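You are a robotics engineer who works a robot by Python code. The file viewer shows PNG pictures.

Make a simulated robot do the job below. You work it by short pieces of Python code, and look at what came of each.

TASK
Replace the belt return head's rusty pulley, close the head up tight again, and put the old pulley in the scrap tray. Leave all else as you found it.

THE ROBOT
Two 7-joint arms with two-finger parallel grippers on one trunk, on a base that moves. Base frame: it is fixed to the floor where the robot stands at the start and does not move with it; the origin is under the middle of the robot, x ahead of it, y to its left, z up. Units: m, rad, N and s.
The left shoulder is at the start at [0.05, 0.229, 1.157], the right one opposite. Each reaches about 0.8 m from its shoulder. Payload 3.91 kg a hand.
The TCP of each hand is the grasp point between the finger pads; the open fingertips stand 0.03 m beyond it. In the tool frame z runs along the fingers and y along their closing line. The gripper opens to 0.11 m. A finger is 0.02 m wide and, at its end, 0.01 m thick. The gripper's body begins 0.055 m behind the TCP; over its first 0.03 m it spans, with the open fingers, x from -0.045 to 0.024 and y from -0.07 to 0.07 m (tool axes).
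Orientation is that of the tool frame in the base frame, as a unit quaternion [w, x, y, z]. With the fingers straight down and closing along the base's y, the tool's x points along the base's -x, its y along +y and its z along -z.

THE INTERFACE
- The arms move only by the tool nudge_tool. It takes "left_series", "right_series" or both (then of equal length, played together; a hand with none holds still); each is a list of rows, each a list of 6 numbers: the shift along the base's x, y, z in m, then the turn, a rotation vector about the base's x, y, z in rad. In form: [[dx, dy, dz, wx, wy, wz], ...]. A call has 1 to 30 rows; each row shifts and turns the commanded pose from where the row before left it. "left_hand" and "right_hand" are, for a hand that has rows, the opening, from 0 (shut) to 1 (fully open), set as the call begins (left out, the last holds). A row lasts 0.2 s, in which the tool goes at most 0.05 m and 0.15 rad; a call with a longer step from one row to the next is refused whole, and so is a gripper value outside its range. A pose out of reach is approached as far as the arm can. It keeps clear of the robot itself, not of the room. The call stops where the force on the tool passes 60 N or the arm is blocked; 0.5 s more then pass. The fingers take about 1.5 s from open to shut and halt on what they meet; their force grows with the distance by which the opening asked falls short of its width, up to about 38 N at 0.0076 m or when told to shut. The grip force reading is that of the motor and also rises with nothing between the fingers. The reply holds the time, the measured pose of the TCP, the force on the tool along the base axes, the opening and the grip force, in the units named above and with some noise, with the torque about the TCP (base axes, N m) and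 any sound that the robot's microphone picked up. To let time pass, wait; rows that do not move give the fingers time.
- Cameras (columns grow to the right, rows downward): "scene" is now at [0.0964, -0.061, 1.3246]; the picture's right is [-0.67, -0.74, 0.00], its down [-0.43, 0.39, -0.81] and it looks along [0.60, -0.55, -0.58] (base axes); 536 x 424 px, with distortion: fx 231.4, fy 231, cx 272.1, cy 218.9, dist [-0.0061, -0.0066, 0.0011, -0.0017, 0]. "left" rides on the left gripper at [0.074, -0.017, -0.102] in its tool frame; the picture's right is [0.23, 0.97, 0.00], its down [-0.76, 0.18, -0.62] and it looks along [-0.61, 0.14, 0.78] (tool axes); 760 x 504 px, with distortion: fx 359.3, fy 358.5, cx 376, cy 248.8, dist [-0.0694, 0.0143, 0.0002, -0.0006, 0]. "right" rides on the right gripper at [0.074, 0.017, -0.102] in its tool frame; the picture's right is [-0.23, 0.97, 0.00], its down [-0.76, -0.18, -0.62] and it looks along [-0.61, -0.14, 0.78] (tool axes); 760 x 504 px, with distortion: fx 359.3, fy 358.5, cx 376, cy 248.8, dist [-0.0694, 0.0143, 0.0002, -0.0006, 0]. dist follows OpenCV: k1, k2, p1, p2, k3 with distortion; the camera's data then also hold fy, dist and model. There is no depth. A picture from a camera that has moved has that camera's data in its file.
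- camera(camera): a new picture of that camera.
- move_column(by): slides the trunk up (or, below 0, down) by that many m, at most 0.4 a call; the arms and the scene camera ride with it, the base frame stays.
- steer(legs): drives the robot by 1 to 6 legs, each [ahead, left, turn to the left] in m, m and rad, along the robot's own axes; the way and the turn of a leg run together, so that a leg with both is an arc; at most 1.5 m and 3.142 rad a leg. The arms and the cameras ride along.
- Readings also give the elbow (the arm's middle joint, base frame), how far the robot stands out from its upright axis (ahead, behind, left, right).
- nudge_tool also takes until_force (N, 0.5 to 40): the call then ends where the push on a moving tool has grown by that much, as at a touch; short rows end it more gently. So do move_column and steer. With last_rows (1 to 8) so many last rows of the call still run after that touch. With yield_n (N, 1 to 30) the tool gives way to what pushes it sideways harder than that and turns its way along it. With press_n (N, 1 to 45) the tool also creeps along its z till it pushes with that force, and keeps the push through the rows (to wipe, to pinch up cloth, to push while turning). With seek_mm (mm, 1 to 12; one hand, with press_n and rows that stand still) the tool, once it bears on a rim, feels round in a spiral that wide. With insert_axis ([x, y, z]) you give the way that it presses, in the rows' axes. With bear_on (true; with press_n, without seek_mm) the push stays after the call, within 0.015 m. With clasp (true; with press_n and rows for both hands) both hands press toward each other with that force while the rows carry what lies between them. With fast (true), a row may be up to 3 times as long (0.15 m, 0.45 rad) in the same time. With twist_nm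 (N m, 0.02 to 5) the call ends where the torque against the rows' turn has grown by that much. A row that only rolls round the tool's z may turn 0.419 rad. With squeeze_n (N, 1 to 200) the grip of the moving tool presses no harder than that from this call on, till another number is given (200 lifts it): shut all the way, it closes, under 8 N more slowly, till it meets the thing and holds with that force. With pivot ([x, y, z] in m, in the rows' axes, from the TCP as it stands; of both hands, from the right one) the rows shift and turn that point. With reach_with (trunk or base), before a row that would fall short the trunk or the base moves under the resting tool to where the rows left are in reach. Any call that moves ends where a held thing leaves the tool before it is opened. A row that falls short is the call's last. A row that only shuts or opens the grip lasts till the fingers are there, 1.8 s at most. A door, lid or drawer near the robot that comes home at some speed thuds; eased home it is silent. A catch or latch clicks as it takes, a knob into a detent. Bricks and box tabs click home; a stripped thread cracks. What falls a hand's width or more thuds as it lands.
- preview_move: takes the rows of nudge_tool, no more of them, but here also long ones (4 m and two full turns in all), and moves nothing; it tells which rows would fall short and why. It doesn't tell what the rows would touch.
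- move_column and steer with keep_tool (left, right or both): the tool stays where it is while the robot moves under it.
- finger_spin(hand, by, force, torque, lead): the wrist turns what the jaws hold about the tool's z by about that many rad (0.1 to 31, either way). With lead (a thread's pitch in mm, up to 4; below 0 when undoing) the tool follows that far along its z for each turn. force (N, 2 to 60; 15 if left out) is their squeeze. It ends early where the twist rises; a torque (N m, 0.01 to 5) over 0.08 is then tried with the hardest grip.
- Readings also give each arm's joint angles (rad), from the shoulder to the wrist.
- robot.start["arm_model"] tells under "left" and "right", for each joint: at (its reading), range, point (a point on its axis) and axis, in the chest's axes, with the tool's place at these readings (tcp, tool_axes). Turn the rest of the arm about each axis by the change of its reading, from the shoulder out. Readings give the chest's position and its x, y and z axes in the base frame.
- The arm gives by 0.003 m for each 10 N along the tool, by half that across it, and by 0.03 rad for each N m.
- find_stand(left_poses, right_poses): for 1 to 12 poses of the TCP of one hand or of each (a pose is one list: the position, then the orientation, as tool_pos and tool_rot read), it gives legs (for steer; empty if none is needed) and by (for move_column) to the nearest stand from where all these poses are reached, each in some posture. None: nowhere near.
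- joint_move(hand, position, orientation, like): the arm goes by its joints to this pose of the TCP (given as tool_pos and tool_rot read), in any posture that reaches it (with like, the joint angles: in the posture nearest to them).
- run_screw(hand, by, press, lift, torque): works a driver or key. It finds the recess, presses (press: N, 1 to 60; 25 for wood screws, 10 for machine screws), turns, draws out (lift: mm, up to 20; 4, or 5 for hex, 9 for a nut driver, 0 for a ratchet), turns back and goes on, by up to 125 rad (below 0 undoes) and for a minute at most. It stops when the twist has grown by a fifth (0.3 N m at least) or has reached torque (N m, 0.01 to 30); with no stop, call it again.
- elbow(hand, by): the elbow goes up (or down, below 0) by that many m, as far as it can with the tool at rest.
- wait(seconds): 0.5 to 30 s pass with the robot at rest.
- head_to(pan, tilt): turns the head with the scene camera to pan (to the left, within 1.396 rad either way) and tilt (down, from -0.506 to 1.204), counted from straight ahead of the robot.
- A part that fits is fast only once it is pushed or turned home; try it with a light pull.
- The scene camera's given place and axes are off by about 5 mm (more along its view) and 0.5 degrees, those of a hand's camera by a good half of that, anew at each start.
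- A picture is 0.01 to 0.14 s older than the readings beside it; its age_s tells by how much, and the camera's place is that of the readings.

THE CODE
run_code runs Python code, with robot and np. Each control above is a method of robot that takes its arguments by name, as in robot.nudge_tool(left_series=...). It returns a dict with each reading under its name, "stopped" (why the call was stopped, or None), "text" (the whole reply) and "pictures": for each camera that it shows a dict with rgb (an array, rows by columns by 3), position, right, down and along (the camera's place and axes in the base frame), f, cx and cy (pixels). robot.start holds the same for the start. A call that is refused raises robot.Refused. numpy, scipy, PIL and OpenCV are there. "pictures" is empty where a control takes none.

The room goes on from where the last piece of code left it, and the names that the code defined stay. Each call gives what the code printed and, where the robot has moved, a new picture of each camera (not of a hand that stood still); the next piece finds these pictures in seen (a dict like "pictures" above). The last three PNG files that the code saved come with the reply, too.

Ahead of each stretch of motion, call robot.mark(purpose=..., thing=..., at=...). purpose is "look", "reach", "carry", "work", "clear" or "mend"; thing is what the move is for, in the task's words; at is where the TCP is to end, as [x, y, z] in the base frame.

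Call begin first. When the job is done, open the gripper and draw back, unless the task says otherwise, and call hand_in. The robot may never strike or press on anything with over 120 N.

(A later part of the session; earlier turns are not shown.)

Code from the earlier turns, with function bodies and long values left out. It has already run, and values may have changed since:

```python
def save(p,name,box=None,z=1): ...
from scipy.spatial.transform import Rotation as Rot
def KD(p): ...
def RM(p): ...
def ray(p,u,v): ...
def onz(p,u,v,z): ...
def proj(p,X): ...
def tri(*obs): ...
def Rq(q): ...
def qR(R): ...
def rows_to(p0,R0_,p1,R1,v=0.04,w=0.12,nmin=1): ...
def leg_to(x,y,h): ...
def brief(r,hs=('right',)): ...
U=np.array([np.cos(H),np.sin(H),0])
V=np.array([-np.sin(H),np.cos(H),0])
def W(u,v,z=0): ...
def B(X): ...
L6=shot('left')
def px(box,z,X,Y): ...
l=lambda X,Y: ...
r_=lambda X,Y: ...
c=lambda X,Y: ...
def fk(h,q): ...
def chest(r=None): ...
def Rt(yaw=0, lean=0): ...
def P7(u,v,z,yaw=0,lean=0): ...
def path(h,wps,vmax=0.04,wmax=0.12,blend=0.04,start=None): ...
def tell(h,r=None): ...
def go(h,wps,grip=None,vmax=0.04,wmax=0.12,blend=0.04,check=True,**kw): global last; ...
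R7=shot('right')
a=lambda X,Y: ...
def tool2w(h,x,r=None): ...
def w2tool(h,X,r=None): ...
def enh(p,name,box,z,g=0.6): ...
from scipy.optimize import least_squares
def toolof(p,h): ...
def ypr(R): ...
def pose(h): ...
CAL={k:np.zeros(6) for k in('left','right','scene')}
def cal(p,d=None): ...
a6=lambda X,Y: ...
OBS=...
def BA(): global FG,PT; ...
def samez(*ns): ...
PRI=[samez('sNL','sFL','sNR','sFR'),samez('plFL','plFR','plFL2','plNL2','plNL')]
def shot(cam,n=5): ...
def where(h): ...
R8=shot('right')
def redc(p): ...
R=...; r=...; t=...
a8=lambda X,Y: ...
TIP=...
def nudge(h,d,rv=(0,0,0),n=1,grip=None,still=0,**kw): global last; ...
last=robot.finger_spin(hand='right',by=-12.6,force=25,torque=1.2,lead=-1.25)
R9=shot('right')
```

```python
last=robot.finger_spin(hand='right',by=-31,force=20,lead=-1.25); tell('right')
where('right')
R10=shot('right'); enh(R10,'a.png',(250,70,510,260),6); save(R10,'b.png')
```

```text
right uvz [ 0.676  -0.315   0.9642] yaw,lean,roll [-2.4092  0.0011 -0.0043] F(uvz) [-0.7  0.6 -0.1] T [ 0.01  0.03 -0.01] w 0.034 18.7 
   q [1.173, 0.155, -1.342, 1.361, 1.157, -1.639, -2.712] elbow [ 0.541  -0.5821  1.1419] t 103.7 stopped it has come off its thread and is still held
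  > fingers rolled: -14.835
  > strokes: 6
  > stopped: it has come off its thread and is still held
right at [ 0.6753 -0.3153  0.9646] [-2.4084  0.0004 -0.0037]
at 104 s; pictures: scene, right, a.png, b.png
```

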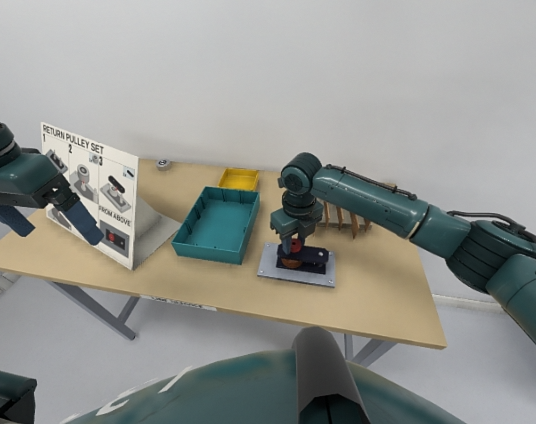

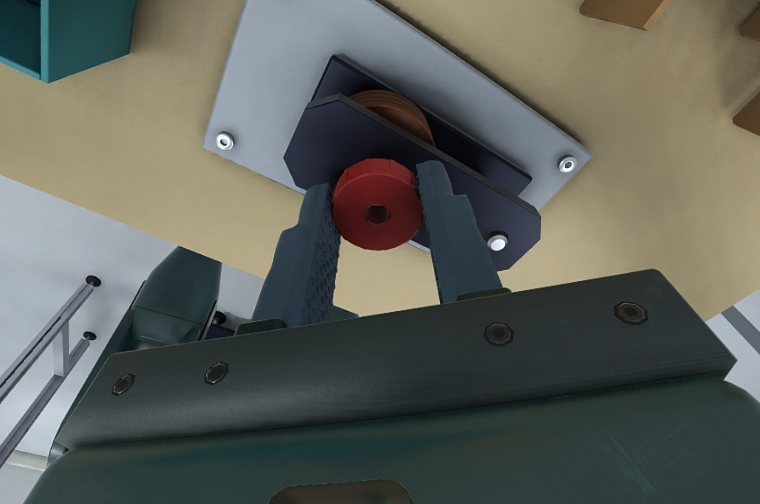

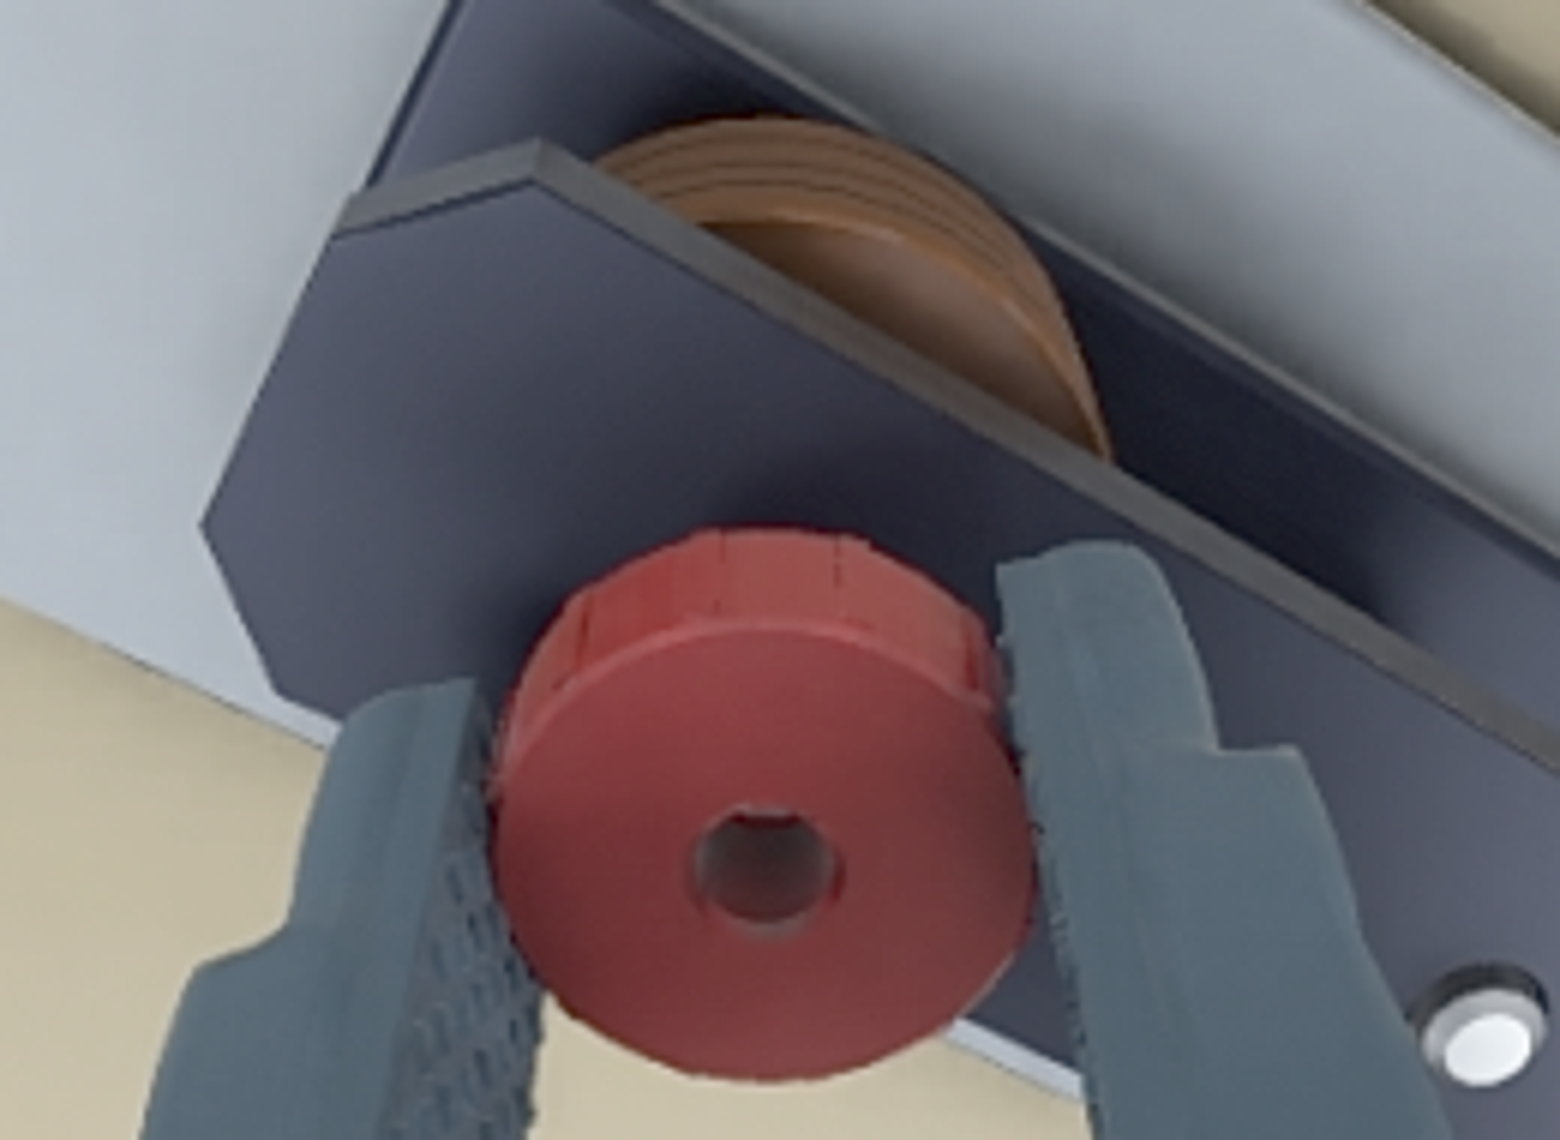

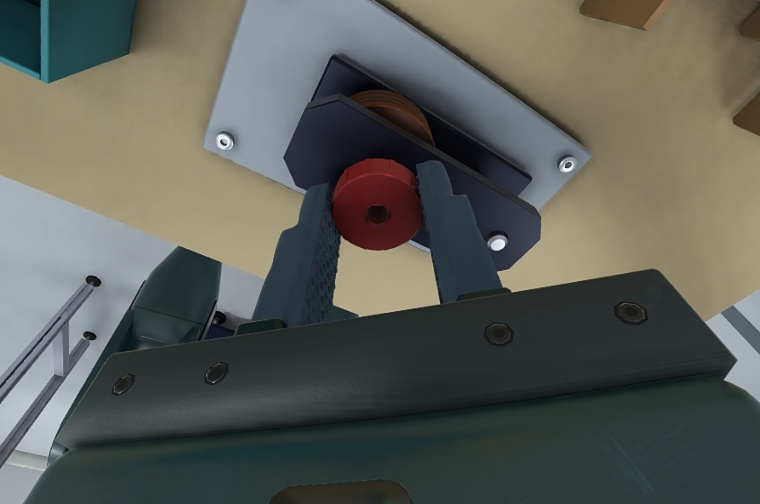

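```python
enh(R10,'a.png',(470,135,610,280),9)
enh(R10,'b.png',(190,115,260,165),12)
enh(R10,'c.png',(60,220,380,370),4.5,0.45)
```

```text
at 104 s; pictures: a.png, b.png, c.png
```

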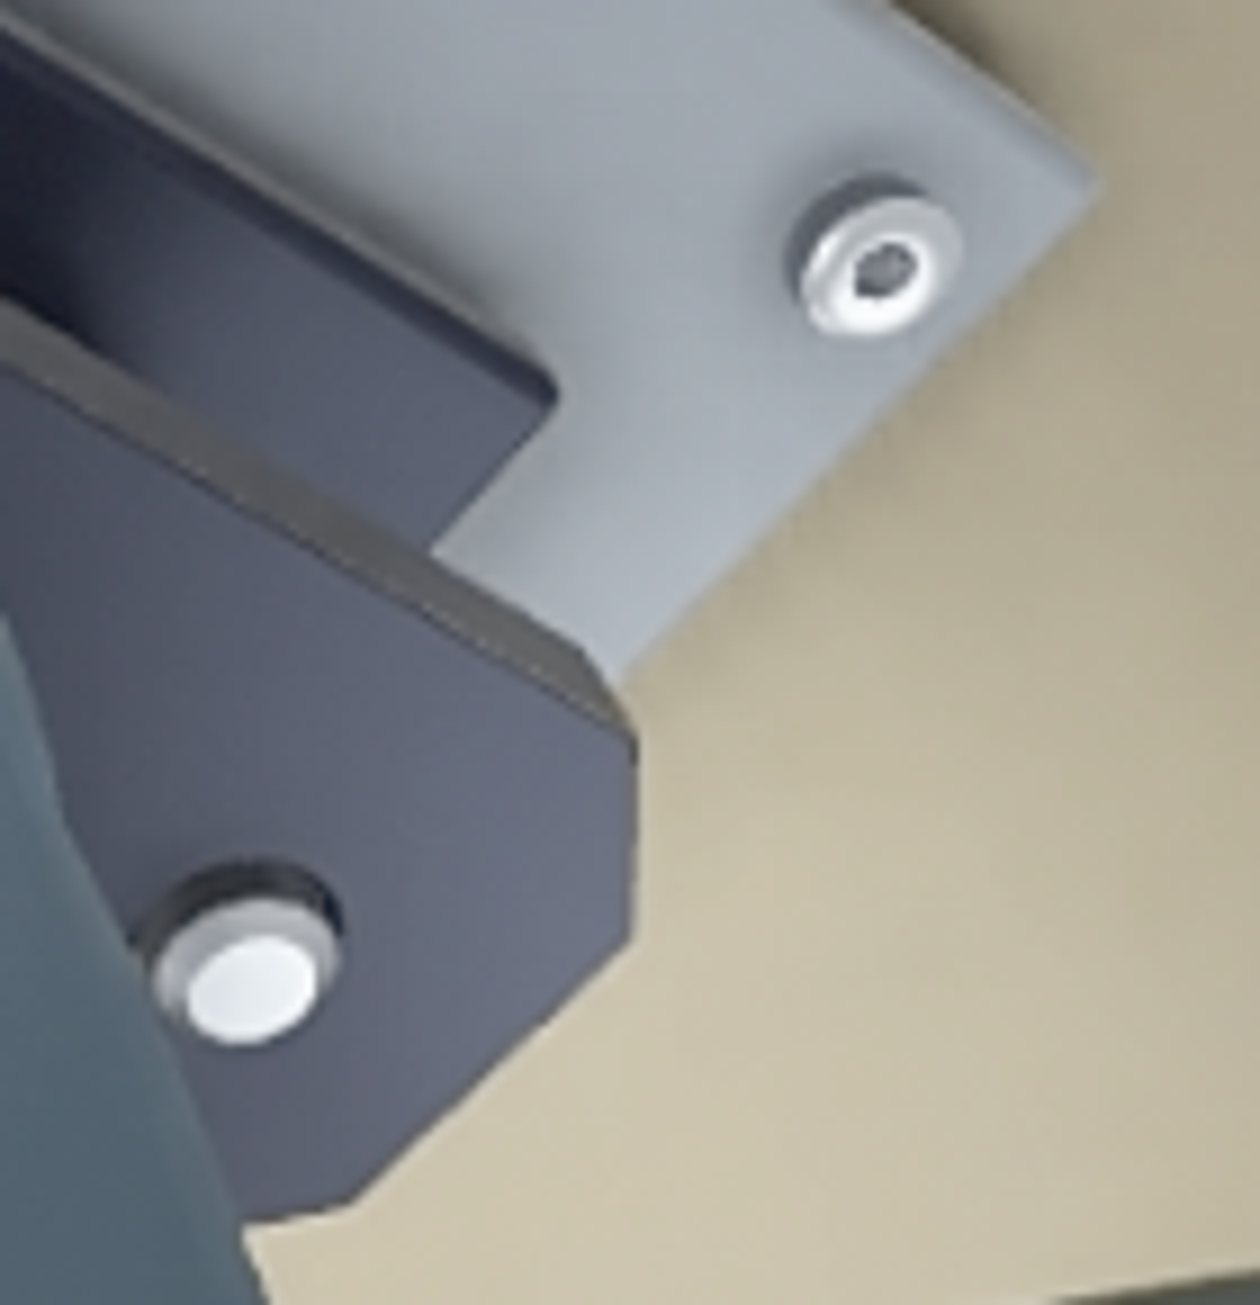

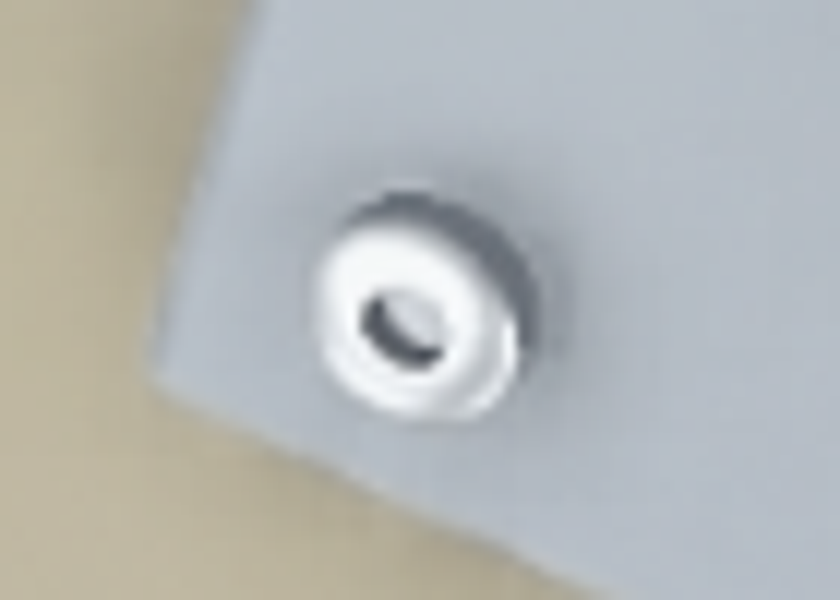

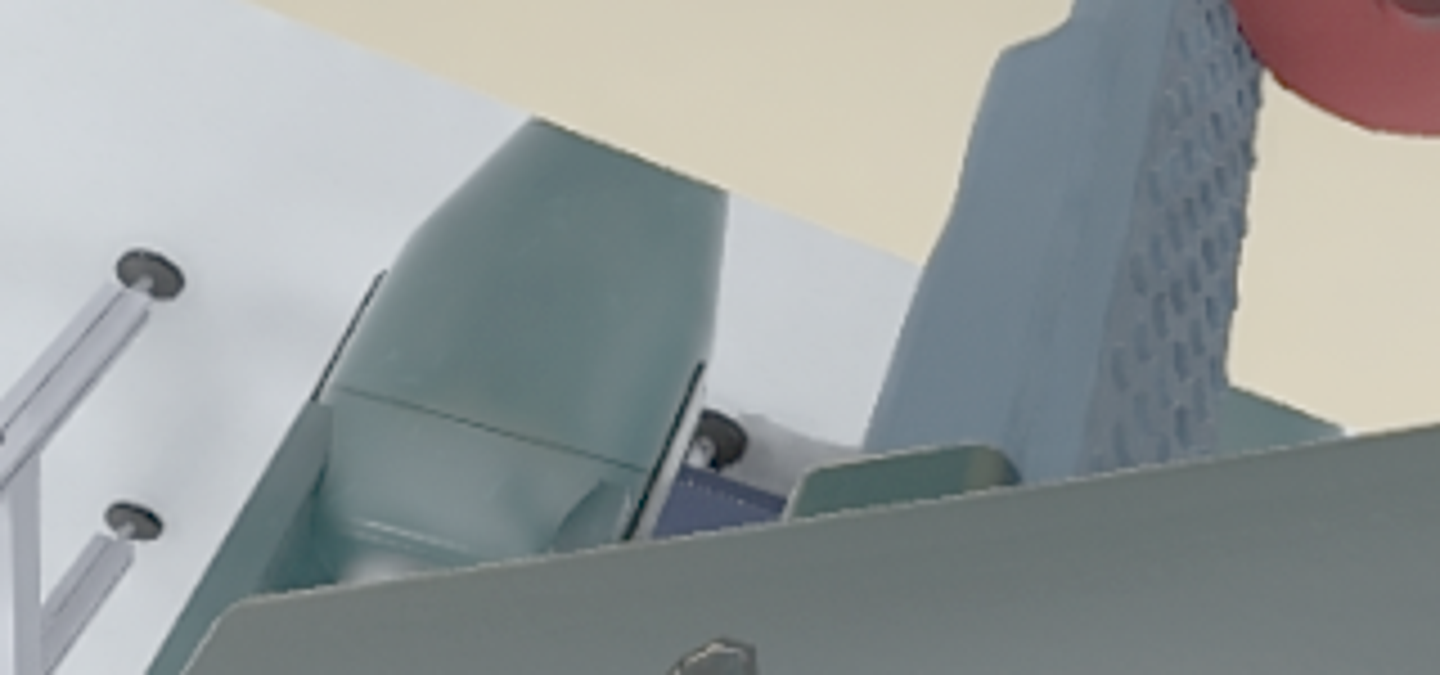

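```python
b=lambda X,Y:(R10,*px((250,70),6,X,Y)); b2=lambda X,Y:(R10,*px((470,135),9,X,Y)); a9=lambda X,Y:(R9,*px((250,70),6,X,Y)); a82=lambda X,Y:(R8,*px((300,220),9,X,Y))
OBS['plFL']+=[b(535,180),a9(570,1055)];OBS['plFL2']+=[b(330,238),a9(715,1134),a82(633,370)];OBS['plNL2']+=[b(200,525),a9(1001,1092)];OBS['plNL']+=[b(275,692),a9(1109,980)]
OBS['plFR'].append(b2(637,745));OBS['pin'].append(b2(251,989));OBS['sFR'].append(b2(885,271));OBS['sNL'].append((R10,*px((190,115),12,405,328)));OBS['sFL'].append(a82(331,385));OBS['bFL'].append(a82(240,478))
TIP+=[(R10,0.034,1,-1,*px((250,70),6,477,677)),(R10,0.034,1,1,*px((250,70),6,997,566))]
def cal(p,d=None,e=None):
    d=CAL[p['cam']] if d is None else d
    e=p.get('e',np.zeros(6)) if e is None else e
    M=RM(p); q=dict(p); q['position']=p['position']+M@d[:3]+e[:3]; M=Rot.from_rotvec(e[3:]).as_matrix()@M@Rot.from_rotvec(d[3:]).as_matrix()
    q['right'],q['down'],q['along']=M.T; return q
def BA():
    global PT,FG
    names=list(OBS); X0=np.concatenate([tri(*[(cal(p),u,v) for p,u,v in OBS[n]])[0] for n in names])
    pics=list({id(p):p for n in names for p,u,v in OBS[n]}.values()); k0=21+6*len(pics)
    def f(x):
        d=dict(left=x[:6],right=x[6:12],scene=x[12:18]); g=x[18:21]; E=x[21:k0].reshape(-1,6); X=dict(zip(names,x[k0:].reshape(-1,3))); res=[]
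        for k,(sp,sr) in dict(left=(0.0017,0.0035),right=(0.0017,0.0035),scene=(0.004,0.006)).items(): res+=list(d[k][:3]/sp)+list(d[k][3:]/sr)
        res+=list(g/[0.001,0.0007,0.0007])+list((E/np.array([.0006]*3+[.002]*3)).ravel())
        C={id(p):cal(p,d[p['cam']],e) for p,e in zip(pics,E)}
        for n in names:
            for p,u,v in OBS[n]: res+=list((proj(C[id(p)],X[n])-[u,v])/0.5)
        for p,w,sx,sy,u,v in TIP:
            t,R=toolof(p,p['cam'])
            res+=list((proj(cal(p,d[p['cam']],np.zeros(6)),t+R.apply([sx*(0.01+g[0]),sy*(w/2+g[1]),0.03+g[2]]))-[u,v])/0.6)
        for fn in PRI: res+=list(np.atleast_1d(fn(X)))
        return np.array(res)
    o=least_squares(f,np.r_[CAL['left'],CAL['right'],CAL['scene'],0,0,0,np.zeros(6*len(pics)),X0],x_scale=0.001,max_nfev=6)
    x=o.x; CAL.update(left=x[:6],right=x[6:12],scene=x[12:18]); FG=x[18:21]; PT=dict(zip(names,x[k0:].reshape(-1,3)))
    for p,e in zip(pics,x[21:k0].reshape(-1,6)): p['e']=e
    print(CAL,FG,'rms',np.sqrt(np.mean(f(x)**2)))
    for n in names: print(n,B(PT[n]),[round(float(np.linalg.norm(proj(cal(p),PT[n])-[u,v])),1) for p,u,v in OBS[n]])
BA()
for p in(R7,R8,R9,R10): print(B(p['e'][:3]),p['e'][3:])
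zt=PT['plFL'][2]
for o in(b2(632,940),b2(350,1205)): print(B(onz(cal(o[0]),*o[1:],zt)))
def onv(p,u,v,vv):
    o,d=ray(p,u,v); return o+d*(vv-o@V)/(d@V)
def onu(p,u,v,uu):
    o,d=ray(p,u,v); return o+d*(uu-o@U)/(d@U)
print('plate bottom',B(onu(cal(R10),*b2(583,650)[1:],B(PT['plFR'])[0])))
print('table',B(onv(cal(L6),*l(1113,990)[1:],B(PT['bFL'])[1])))
vc=B(last['chest position'])[1]; print(B(last['chest position']))
for X,Y in((630,155),(490,428),(420,535)): print('trunk',B(onv(R10,*px((60,220),4.5,X,Y),vc)))
for u_,v_ in((660,65),(595,60),(759,120),(759,15)): print('knee',B(onv(R7,u_,v_,vc)))
```

```text
{'left': array([-0.0034,  0.0003,  0.0011,  0.0002,  0.0008, -0.0029]), 'right': array([-0.0005,  0.0002,  0.0011, -0.0007,  0.0005,  0.0003]), 'scene': array([0.0021, 0.0022, 0.0065, 0.0018, 0.006 , 0.0065])} [-0.0006  0.0008 -0.0004] rms 0.5663311148822466
nut [ 0.6753 -0.3147  0.9407] [0.6, 0.6, 0.4, 0.2]
sNL [ 0.6337 -0.2411  0.8767] [1.0, 1.1, 0.3, 0.3]
sFL [ 0.7195 -0.2427  0.8767] [0.2, 0.4, 0.1, 0.1]
sNR [ 0.63   -0.4178  0.8767] [0.3, 0.4, 0.2]
sFR [ 0.7164 -0.4184  0.8765] [0.4, 0.5, 0.1]
pin [ 0.6737 -0.385   0.9246] [0.1, 0.6, 0.1]
plFR [ 0.6954 -0.3949  0.921 ] [0.2, 0.5, 0.1]
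plFL [ 0.6976 -0.2855  0.9209] [0.7, 0.1, 0.1, 0.3, 0.3, 0.2]
plFL2 [ 0.6877 -0.2752  0.9209] [0.5, 1.1, 0.0, 0.2, 0.6]
plNL2 [ 0.6638 -0.2748  0.9207] [0.4, 0.8, 0.3, 0.4, 0.2]
plNL [ 0.6538 -0.2845  0.9207] [0.4, 0.7, 0.1, 0.1, 0.1]
bFL [ 0.7306 -0.2316  0.8724] [0.2, 0.2, 0.2]
[ 0.0005 -0.0005  0.0001] [-0.0008 -0.0006 -0.001 ]
[-0.0006  0.0002 -0.0001] [0.0002 0.001  0.0009]
[-0.      0.     -0.0001] [-0.0001 -0.      0.0002]
[-0.0002  0.0001  0.0002] [-0.0001  0.0001  0.0003]
[ 0.6854 -0.4046  0.9209]
[ 0.6621 -0.4042  0.9209]
plate bottom [ 0.6954 -0.3957  0.9108]
table [ 0.7315 -0.2316  0.8639]
[ 0.2005 -0.3323  1.2581]
trunk [ 1.0643 -0.3323  1.3769]
trunk [ 1.0895 -0.3323  1.3052]
trunk [ 1.0797 -0.3323  1.2684]
knee [ 0.5535 -0.3323  0.9698]
knee [ 0.5675 -0.3323  0.9471]
knee [ 0.5624 -0.3323  1.0264]
knee [ 0.4842 -0.3323  0.9296]
at 104 s; pictures: none, as the robot has not moved
```

```python
o,d1=ray(R10,*px((60,220),4.5,533,118));_,d2=ray(R10,*px((60,220),4.5,1345,430))
for uu in(0.2,0.25,0.3,0.35): print(B(o+d1*(uu-o@U)/(d1@U)),B(o+d2*(uu-o@U)/(d2@U)))
print('foot',B(onz(R7,620,85,0.03)),B(onz(R7,625,20,0.1)))
NUTOFF=pose('right')
robot.mark(purpose="carry",thing="red thumb nut",at=list(W(0.665,-0.49,0.90)))
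rows=path('right',[(W(0.6756,-0.315,0.995),NUTOFF[1]),(W(0.668,-0.45,0.995),Rt(2.3)),(W(0.665,-0.49,0.96),Rt(np.pi/2)),(W(0.665,-0.49,0.908),Rt(np.pi/2))],vmax=0.022,wmax=0.135,blend=0.012)
print(len(rows),robot.preview_move(right_series=rows)['text'])
last=robot.nudge_tool(right_series=rows); tell('right')
R11=shot('right'); enh(R11,'a.png',(250,70,510,260),6)
```

```text
[ 0.2    -0.1482  0.5437] [ 0.2    -0.5323  0.5501]
[ 0.25   -0.1602  0.5919] [ 0.25   -0.5089  0.5977]
[ 0.3    -0.1723  0.6401] [ 0.3    -0.4856  0.6453]
[ 0.35   -0.1844  0.6883] [ 0.35   -0.4622  0.6929]
foot [0.0121 0.0248 0.03  ] [ 0.0665 -0.1635  0.1   ]
23 every row is in reach
right uvz [ 0.6648 -0.4893  0.9075] yaw,lean,roll [ 1.5736  0.0044 -0.0008] F(uvz) [-0.6  0.9 -0.8] T [-0.    0.01 -0.03] w 0.0337 37.1 
   q [0.862, 0.588, -1.091, 1.63, 1.002, -1.632, -0.677] elbow [ 0.4625 -0.7116  1.0906] t 108.8 stopped None
  > right joints allow a turn about the tool's z of: [4.189, -2.443]
at 109 s; pictures: scene, right, a.png
```

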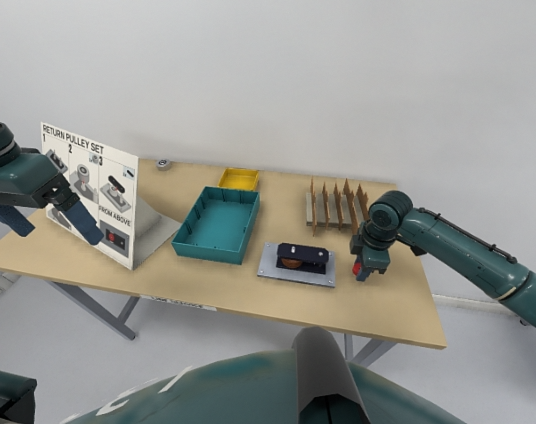

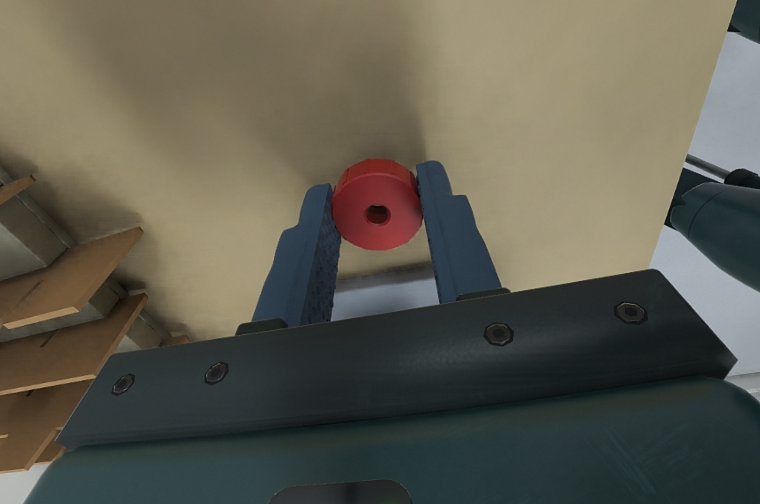

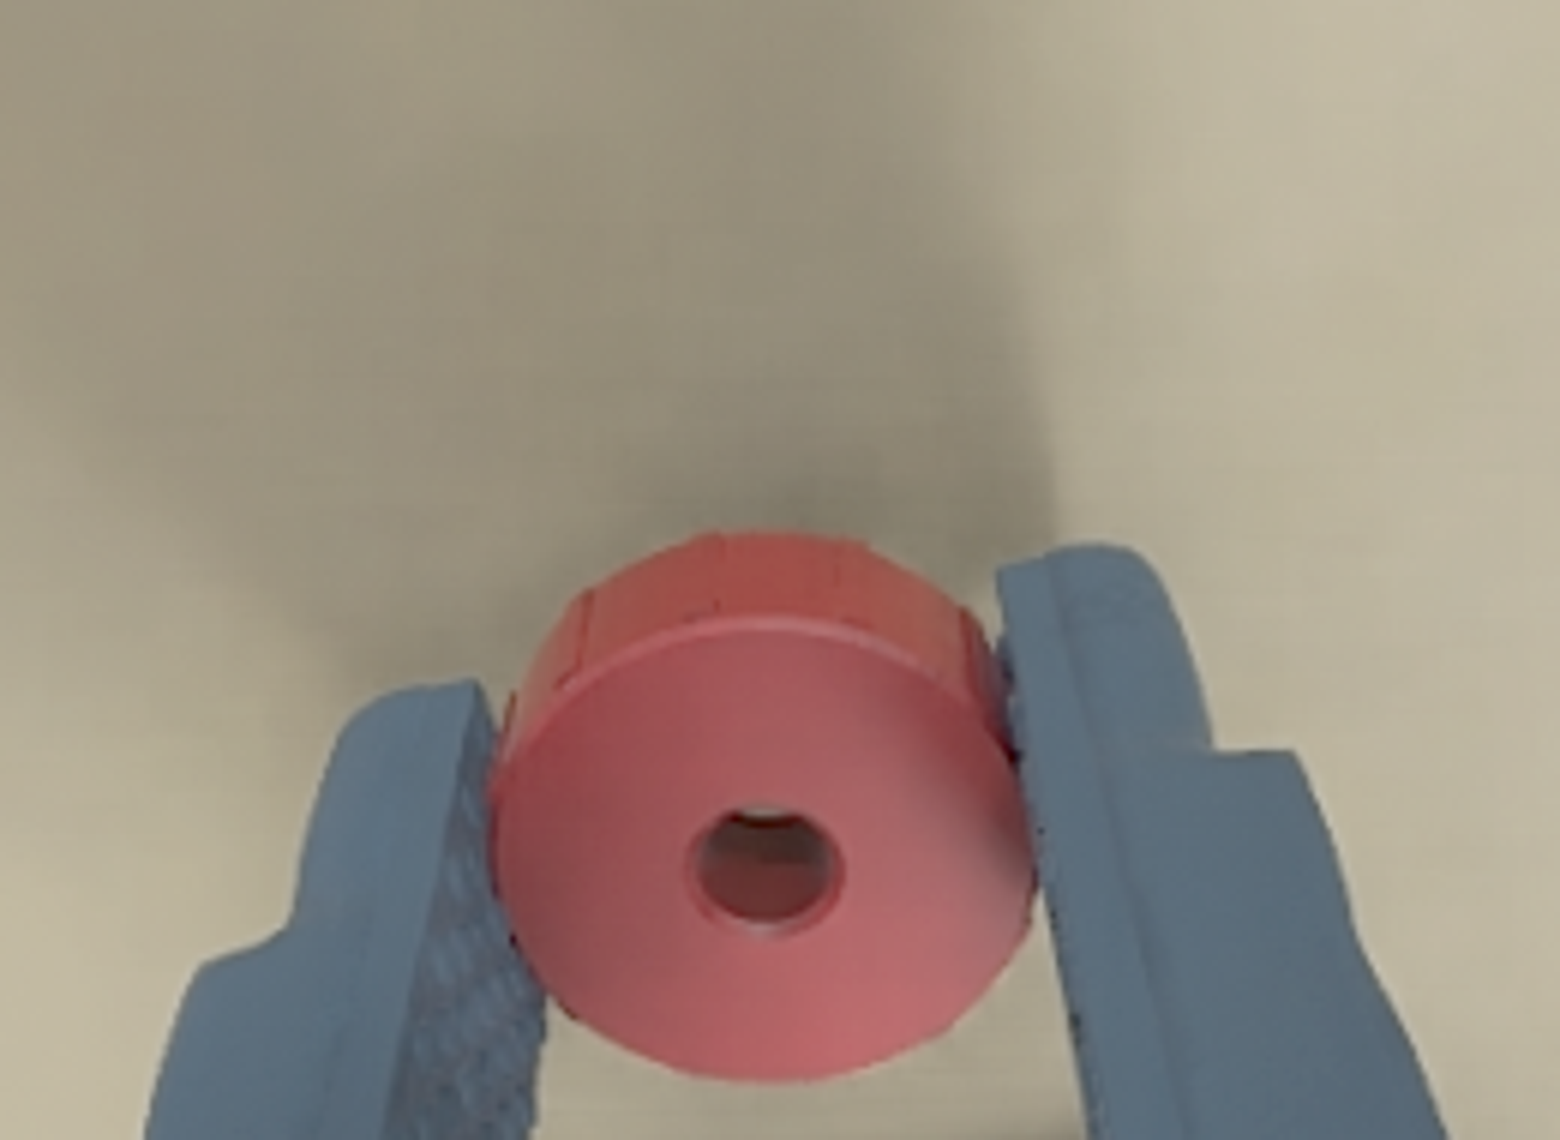

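```python
nudge('right',(0,0,-0.016),n=8,until_force=3)
where('right')
```

```text
right uvz [ 0.6655 -0.4897  0.8936] yaw,lean,roll [ 1.5736  0.0044 -0.0008] F(uvz) [ 1.  -0.8  0.2] T [-0.05 -0.01  0.  ] w 0.0337 36.7 
   q [0.845, 0.579, -1.101, 1.604, 0.984, -1.6, -0.689] elbow [ 0.4619 -0.7108  1.084 ] t 111.1 stopped stopped in row 8 (right hand): the force on the tool changed by as much as was asked; the commanded pose now lies on the row's line, as far along as the tool got
  > right joints allow a turn about the tool's z of: [4.363, -2.443]
  > stopped in row 8 (right hand): the force on the tool changed by as much as was asked; the commanded pose now lies on the row's line, as far along as the tool got
right at [ 0.6652 -0.4897  0.8945] [ 1.5727  0.0007 -0.    ]
at 111 s; pictures: scene, right
```

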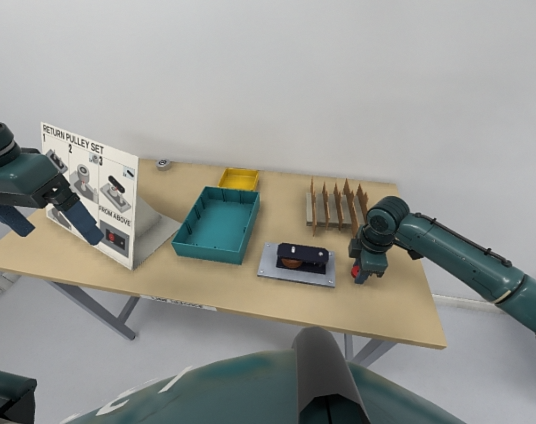

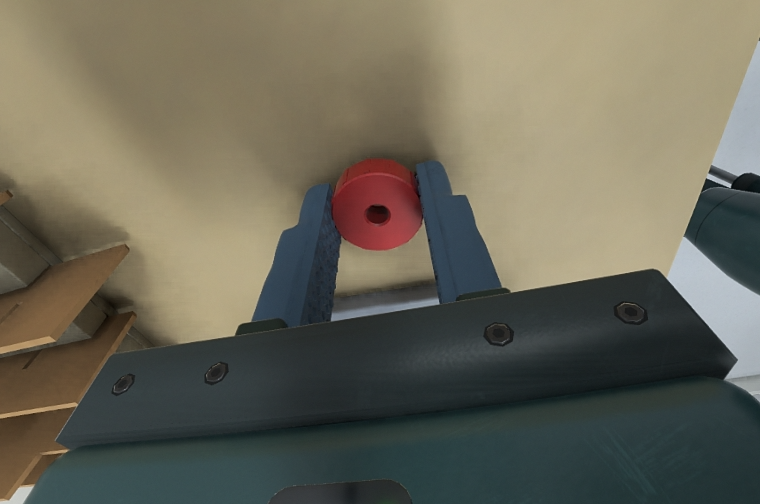

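```python
NUTDOWN=pose('right'); R12=shot('right')
robot.mark(purpose="clear",thing="red thumb nut",at=list(NUTDOWN[0]))
nudge('right',(0,0,0),n=2,grip=0.066)
R13=shot('right')
robot.mark(purpose="reach",thing="top plate of the belt return head",at=list(W(0.6744,-0.352,0.936)))
YP=np.pi/2-0.02
go('right',[(W(0.666,-0.485,0.985),Rt(YP)),(W(0.6744,-0.352,0.985),Rt(YP)),(W(0.6744,-0.352,0.965),Rt(YP))],vmax=0.03,blend=0.025)
where('right')
R14=shot('right'); enh(R14,'a.png',(250,20,510,260),5.5); enh(R13,'b.png',(250,70,510,260),4)
```

```text
right uvz [ 0.6655 -0.4898  0.8935] yaw,lean,roll [ 1.5736  0.0044 -0.0008] F(uvz) [-0.5 -0.5 -0.6] T [ 0.03  0.01 -0.03] w 0.0659 0.0 
   q [0.845, 0.579, -1.101, 1.604, 0.984, -1.6, -0.689] elbow [ 0.4619 -0.7108  1.084 ] t 112.1 stopped None
  > right joints allow a turn about the tool's z of: [4.363, -2.443]
right uvz [ 0.6733 -0.3513  0.9648] yaw,lean,roll [ 1.552   0.0016 -0.0012] F(uvz) [0.2 0.1 0.1] T [-0.    0.01  0.04] w 0.0659 0.0 
   q [1.052, 0.232, -1.18, 1.466, 1.033, -1.744, -0.452] elbow [ 0.5235 -0.6087  1.1115] t 114.6 stopped None
  > right joints allow a turn about the tool's z of: [3.665, -2.618]
right at [ 0.6726 -0.3506  0.9651] [ 1.55    0.0006 -0.0019]
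at 115 s; pictures: scene, right, a.png, b.png
```

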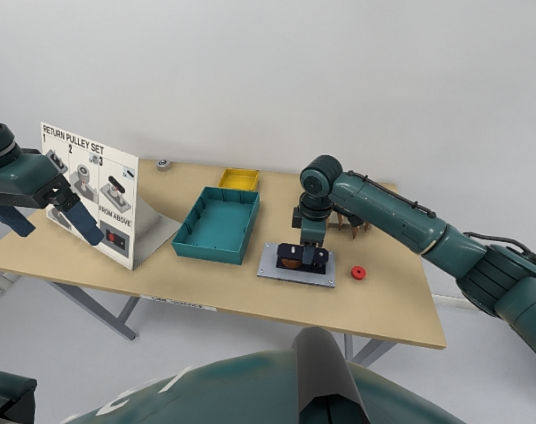

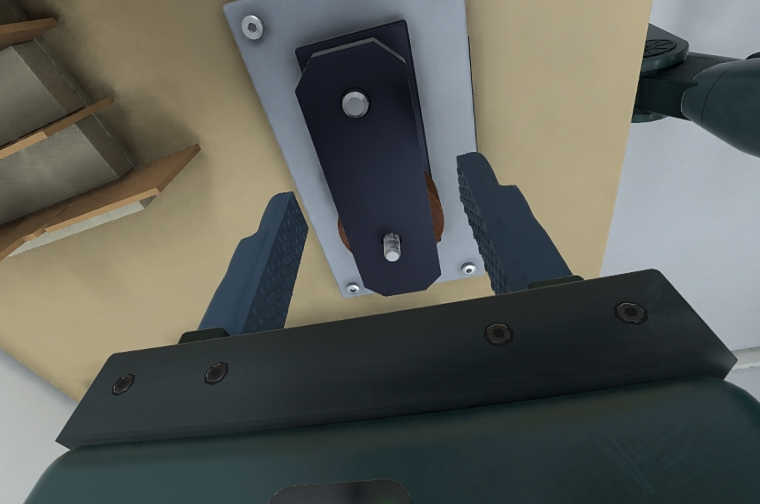

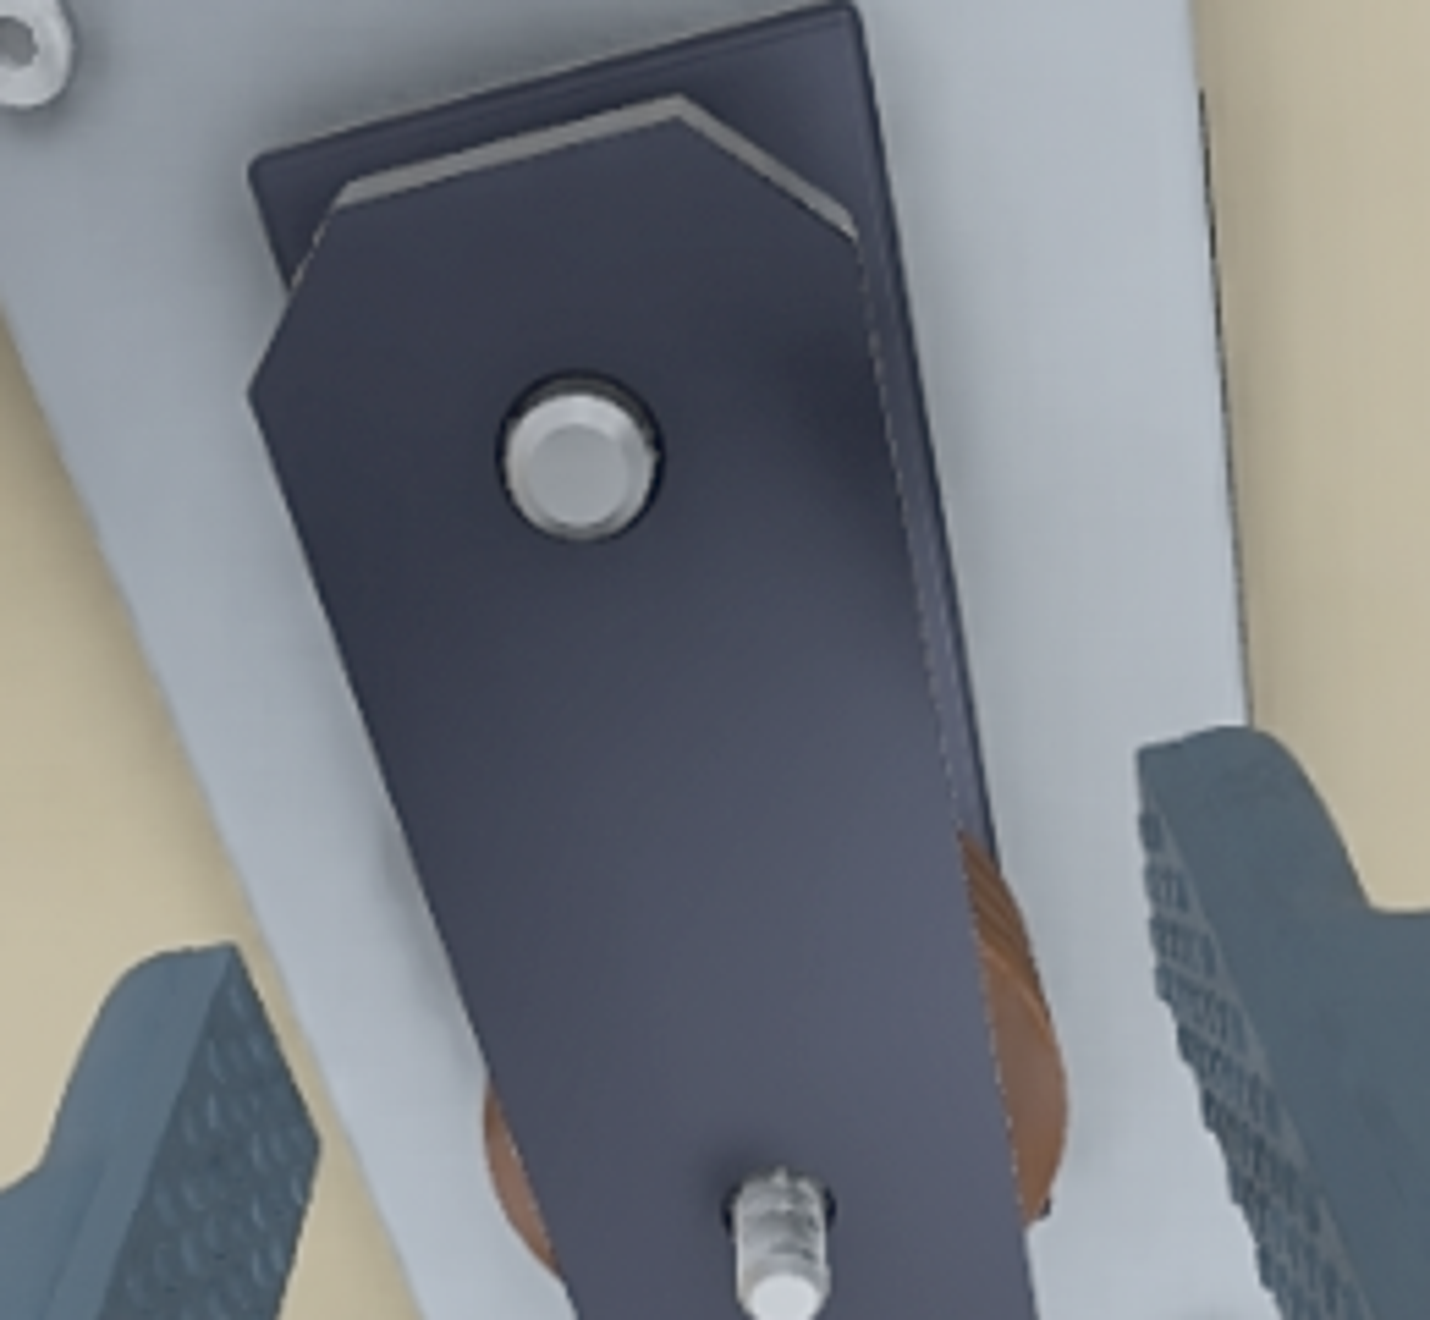

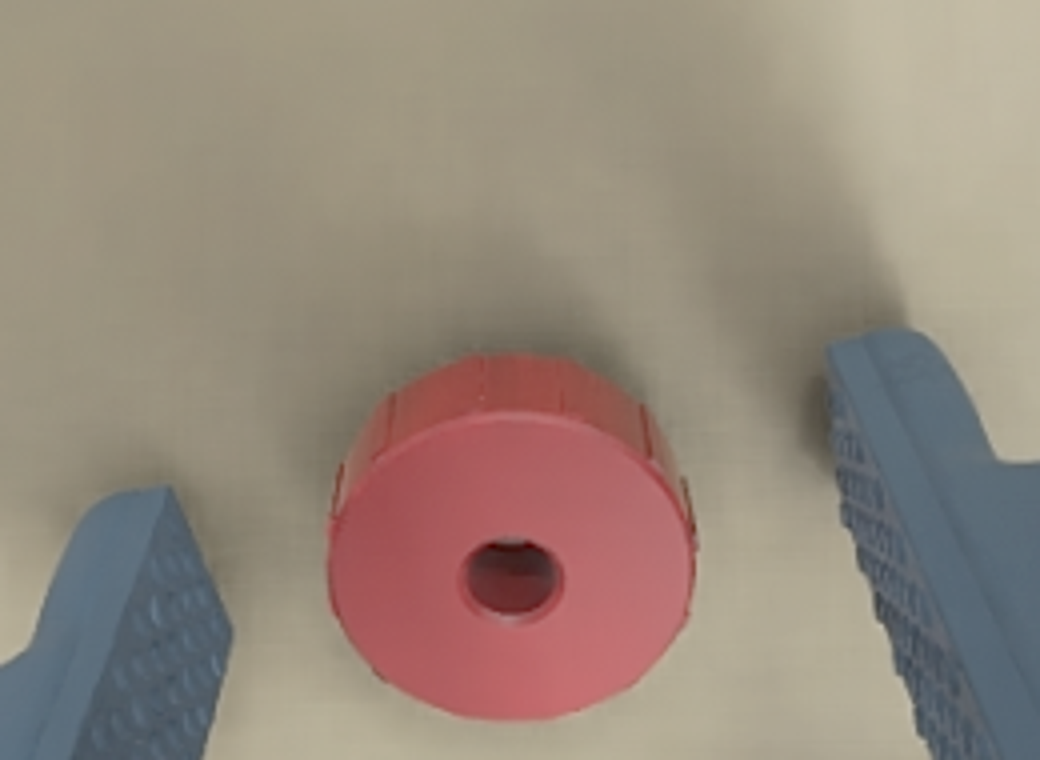

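```python
d=lambda X,Y:(R14,*px((250,20),5.5,X,Y))
for n,o in dict(FR=d(248,393),FR2=d(336,208),NR2=d(678,117),NR=d(857,243),pinhole=d(580,457),studhole=d(779,1213)).items(): print(n,B(onz(cal(o[0]),*o[1:],0.9209)))
print('pintop',B(onz(cal(R14),*d(577,473)[1:],0.9246)))
print('studtop',B(onv(cal(R14),*d(784,1301)[1:],-0.3147)))
enh(R14,'a.png',(330,210,490,310),9)
```

```text
FR [ 0.6943 -0.3947  0.9209]
FR2 [ 0.6841 -0.4045  0.9209]
NR2 [ 0.6606 -0.404   0.9209]
NR [ 0.6508 -0.3936  0.9209]
pinhole [ 0.6729 -0.3845  0.9209]
studhole [ 0.6743 -0.3146  0.9209]
pintop [ 0.673  -0.3845  0.9246]
studtop [ 0.6743 -0.3147  0.9338]
at 115 s; pictures: a.png
```

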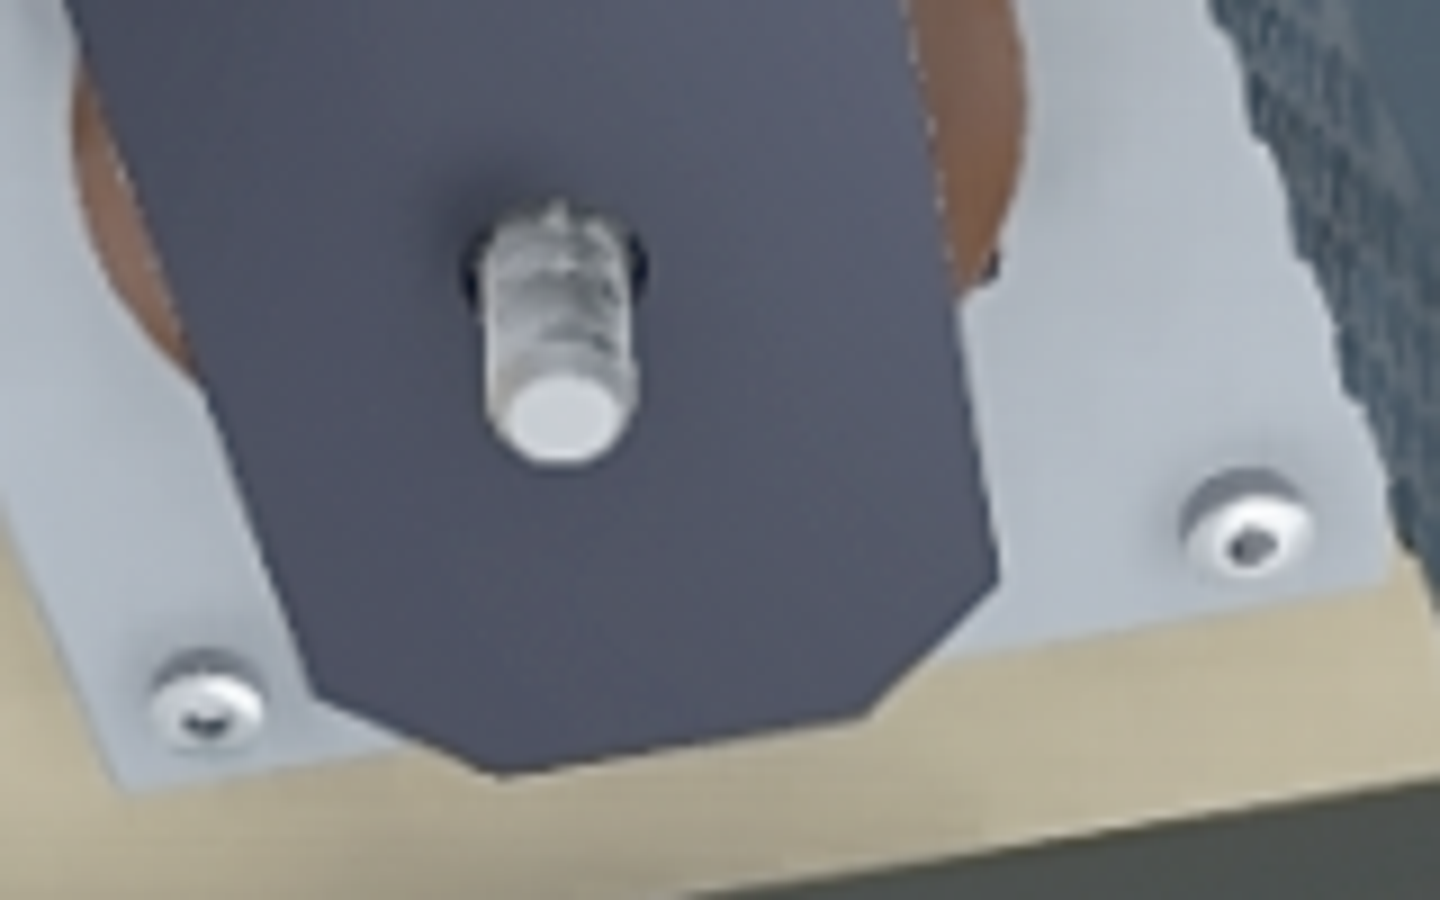

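```python
d2=lambda X,Y:(R14,*px((330,210),9,X,Y))
nudge('right',(0.0007,-0.0005,-0.029),n=3,grip=0.056)
where('right')
nudge('right',(0,0,0),n=1,grip=0.0,squeeze_n=30)
PLSEAT=where('right'); rPL=last
R15=shot('right'); enh(R15,'a.png',(200,0,540,340),4)
```

```text
right uvz [ 0.6747 -0.3525  0.9358] yaw,lean,roll [ 1.552   0.0016 -0.0012] F(uvz) [ 0.8 -0.4  0.4] T [ 0.01  0.01 -0.02] w 0.0558 0.0 
   q [1.014, 0.227, -1.204, 1.422, 0.997, -1.682, -0.476] elbow [ 0.5174 -0.6062  1.1019] t 115.7 stopped None
  > right joints allow a turn about the tool's z of: [4.014, -2.618]
right at [ 0.6762 -0.3515  0.9364] [ 1.5509  0.0021 -0.0011]
right uvz [ 0.6744 -0.353   0.9366] yaw,lean,roll [ 1.552   0.0016 -0.0012] F(uvz) [-0.1  0.2 -0.6] T [ 0.03 -0.01  0.03] w 0.0435 29.7 
   q [1.012, 0.229, -1.204, 1.424, 0.998, -1.682, -0.478] elbow [ 0.5156 -0.6089  1.1011] t 116.6 stopped None
  > right joints allow a turn about the tool's z of: [4.014, -2.618]
right at [ 0.6748 -0.3513  0.9358] [ 1.5523  0.0016 -0.0006]
at 117 s; pictures: scene, right, a.png
```

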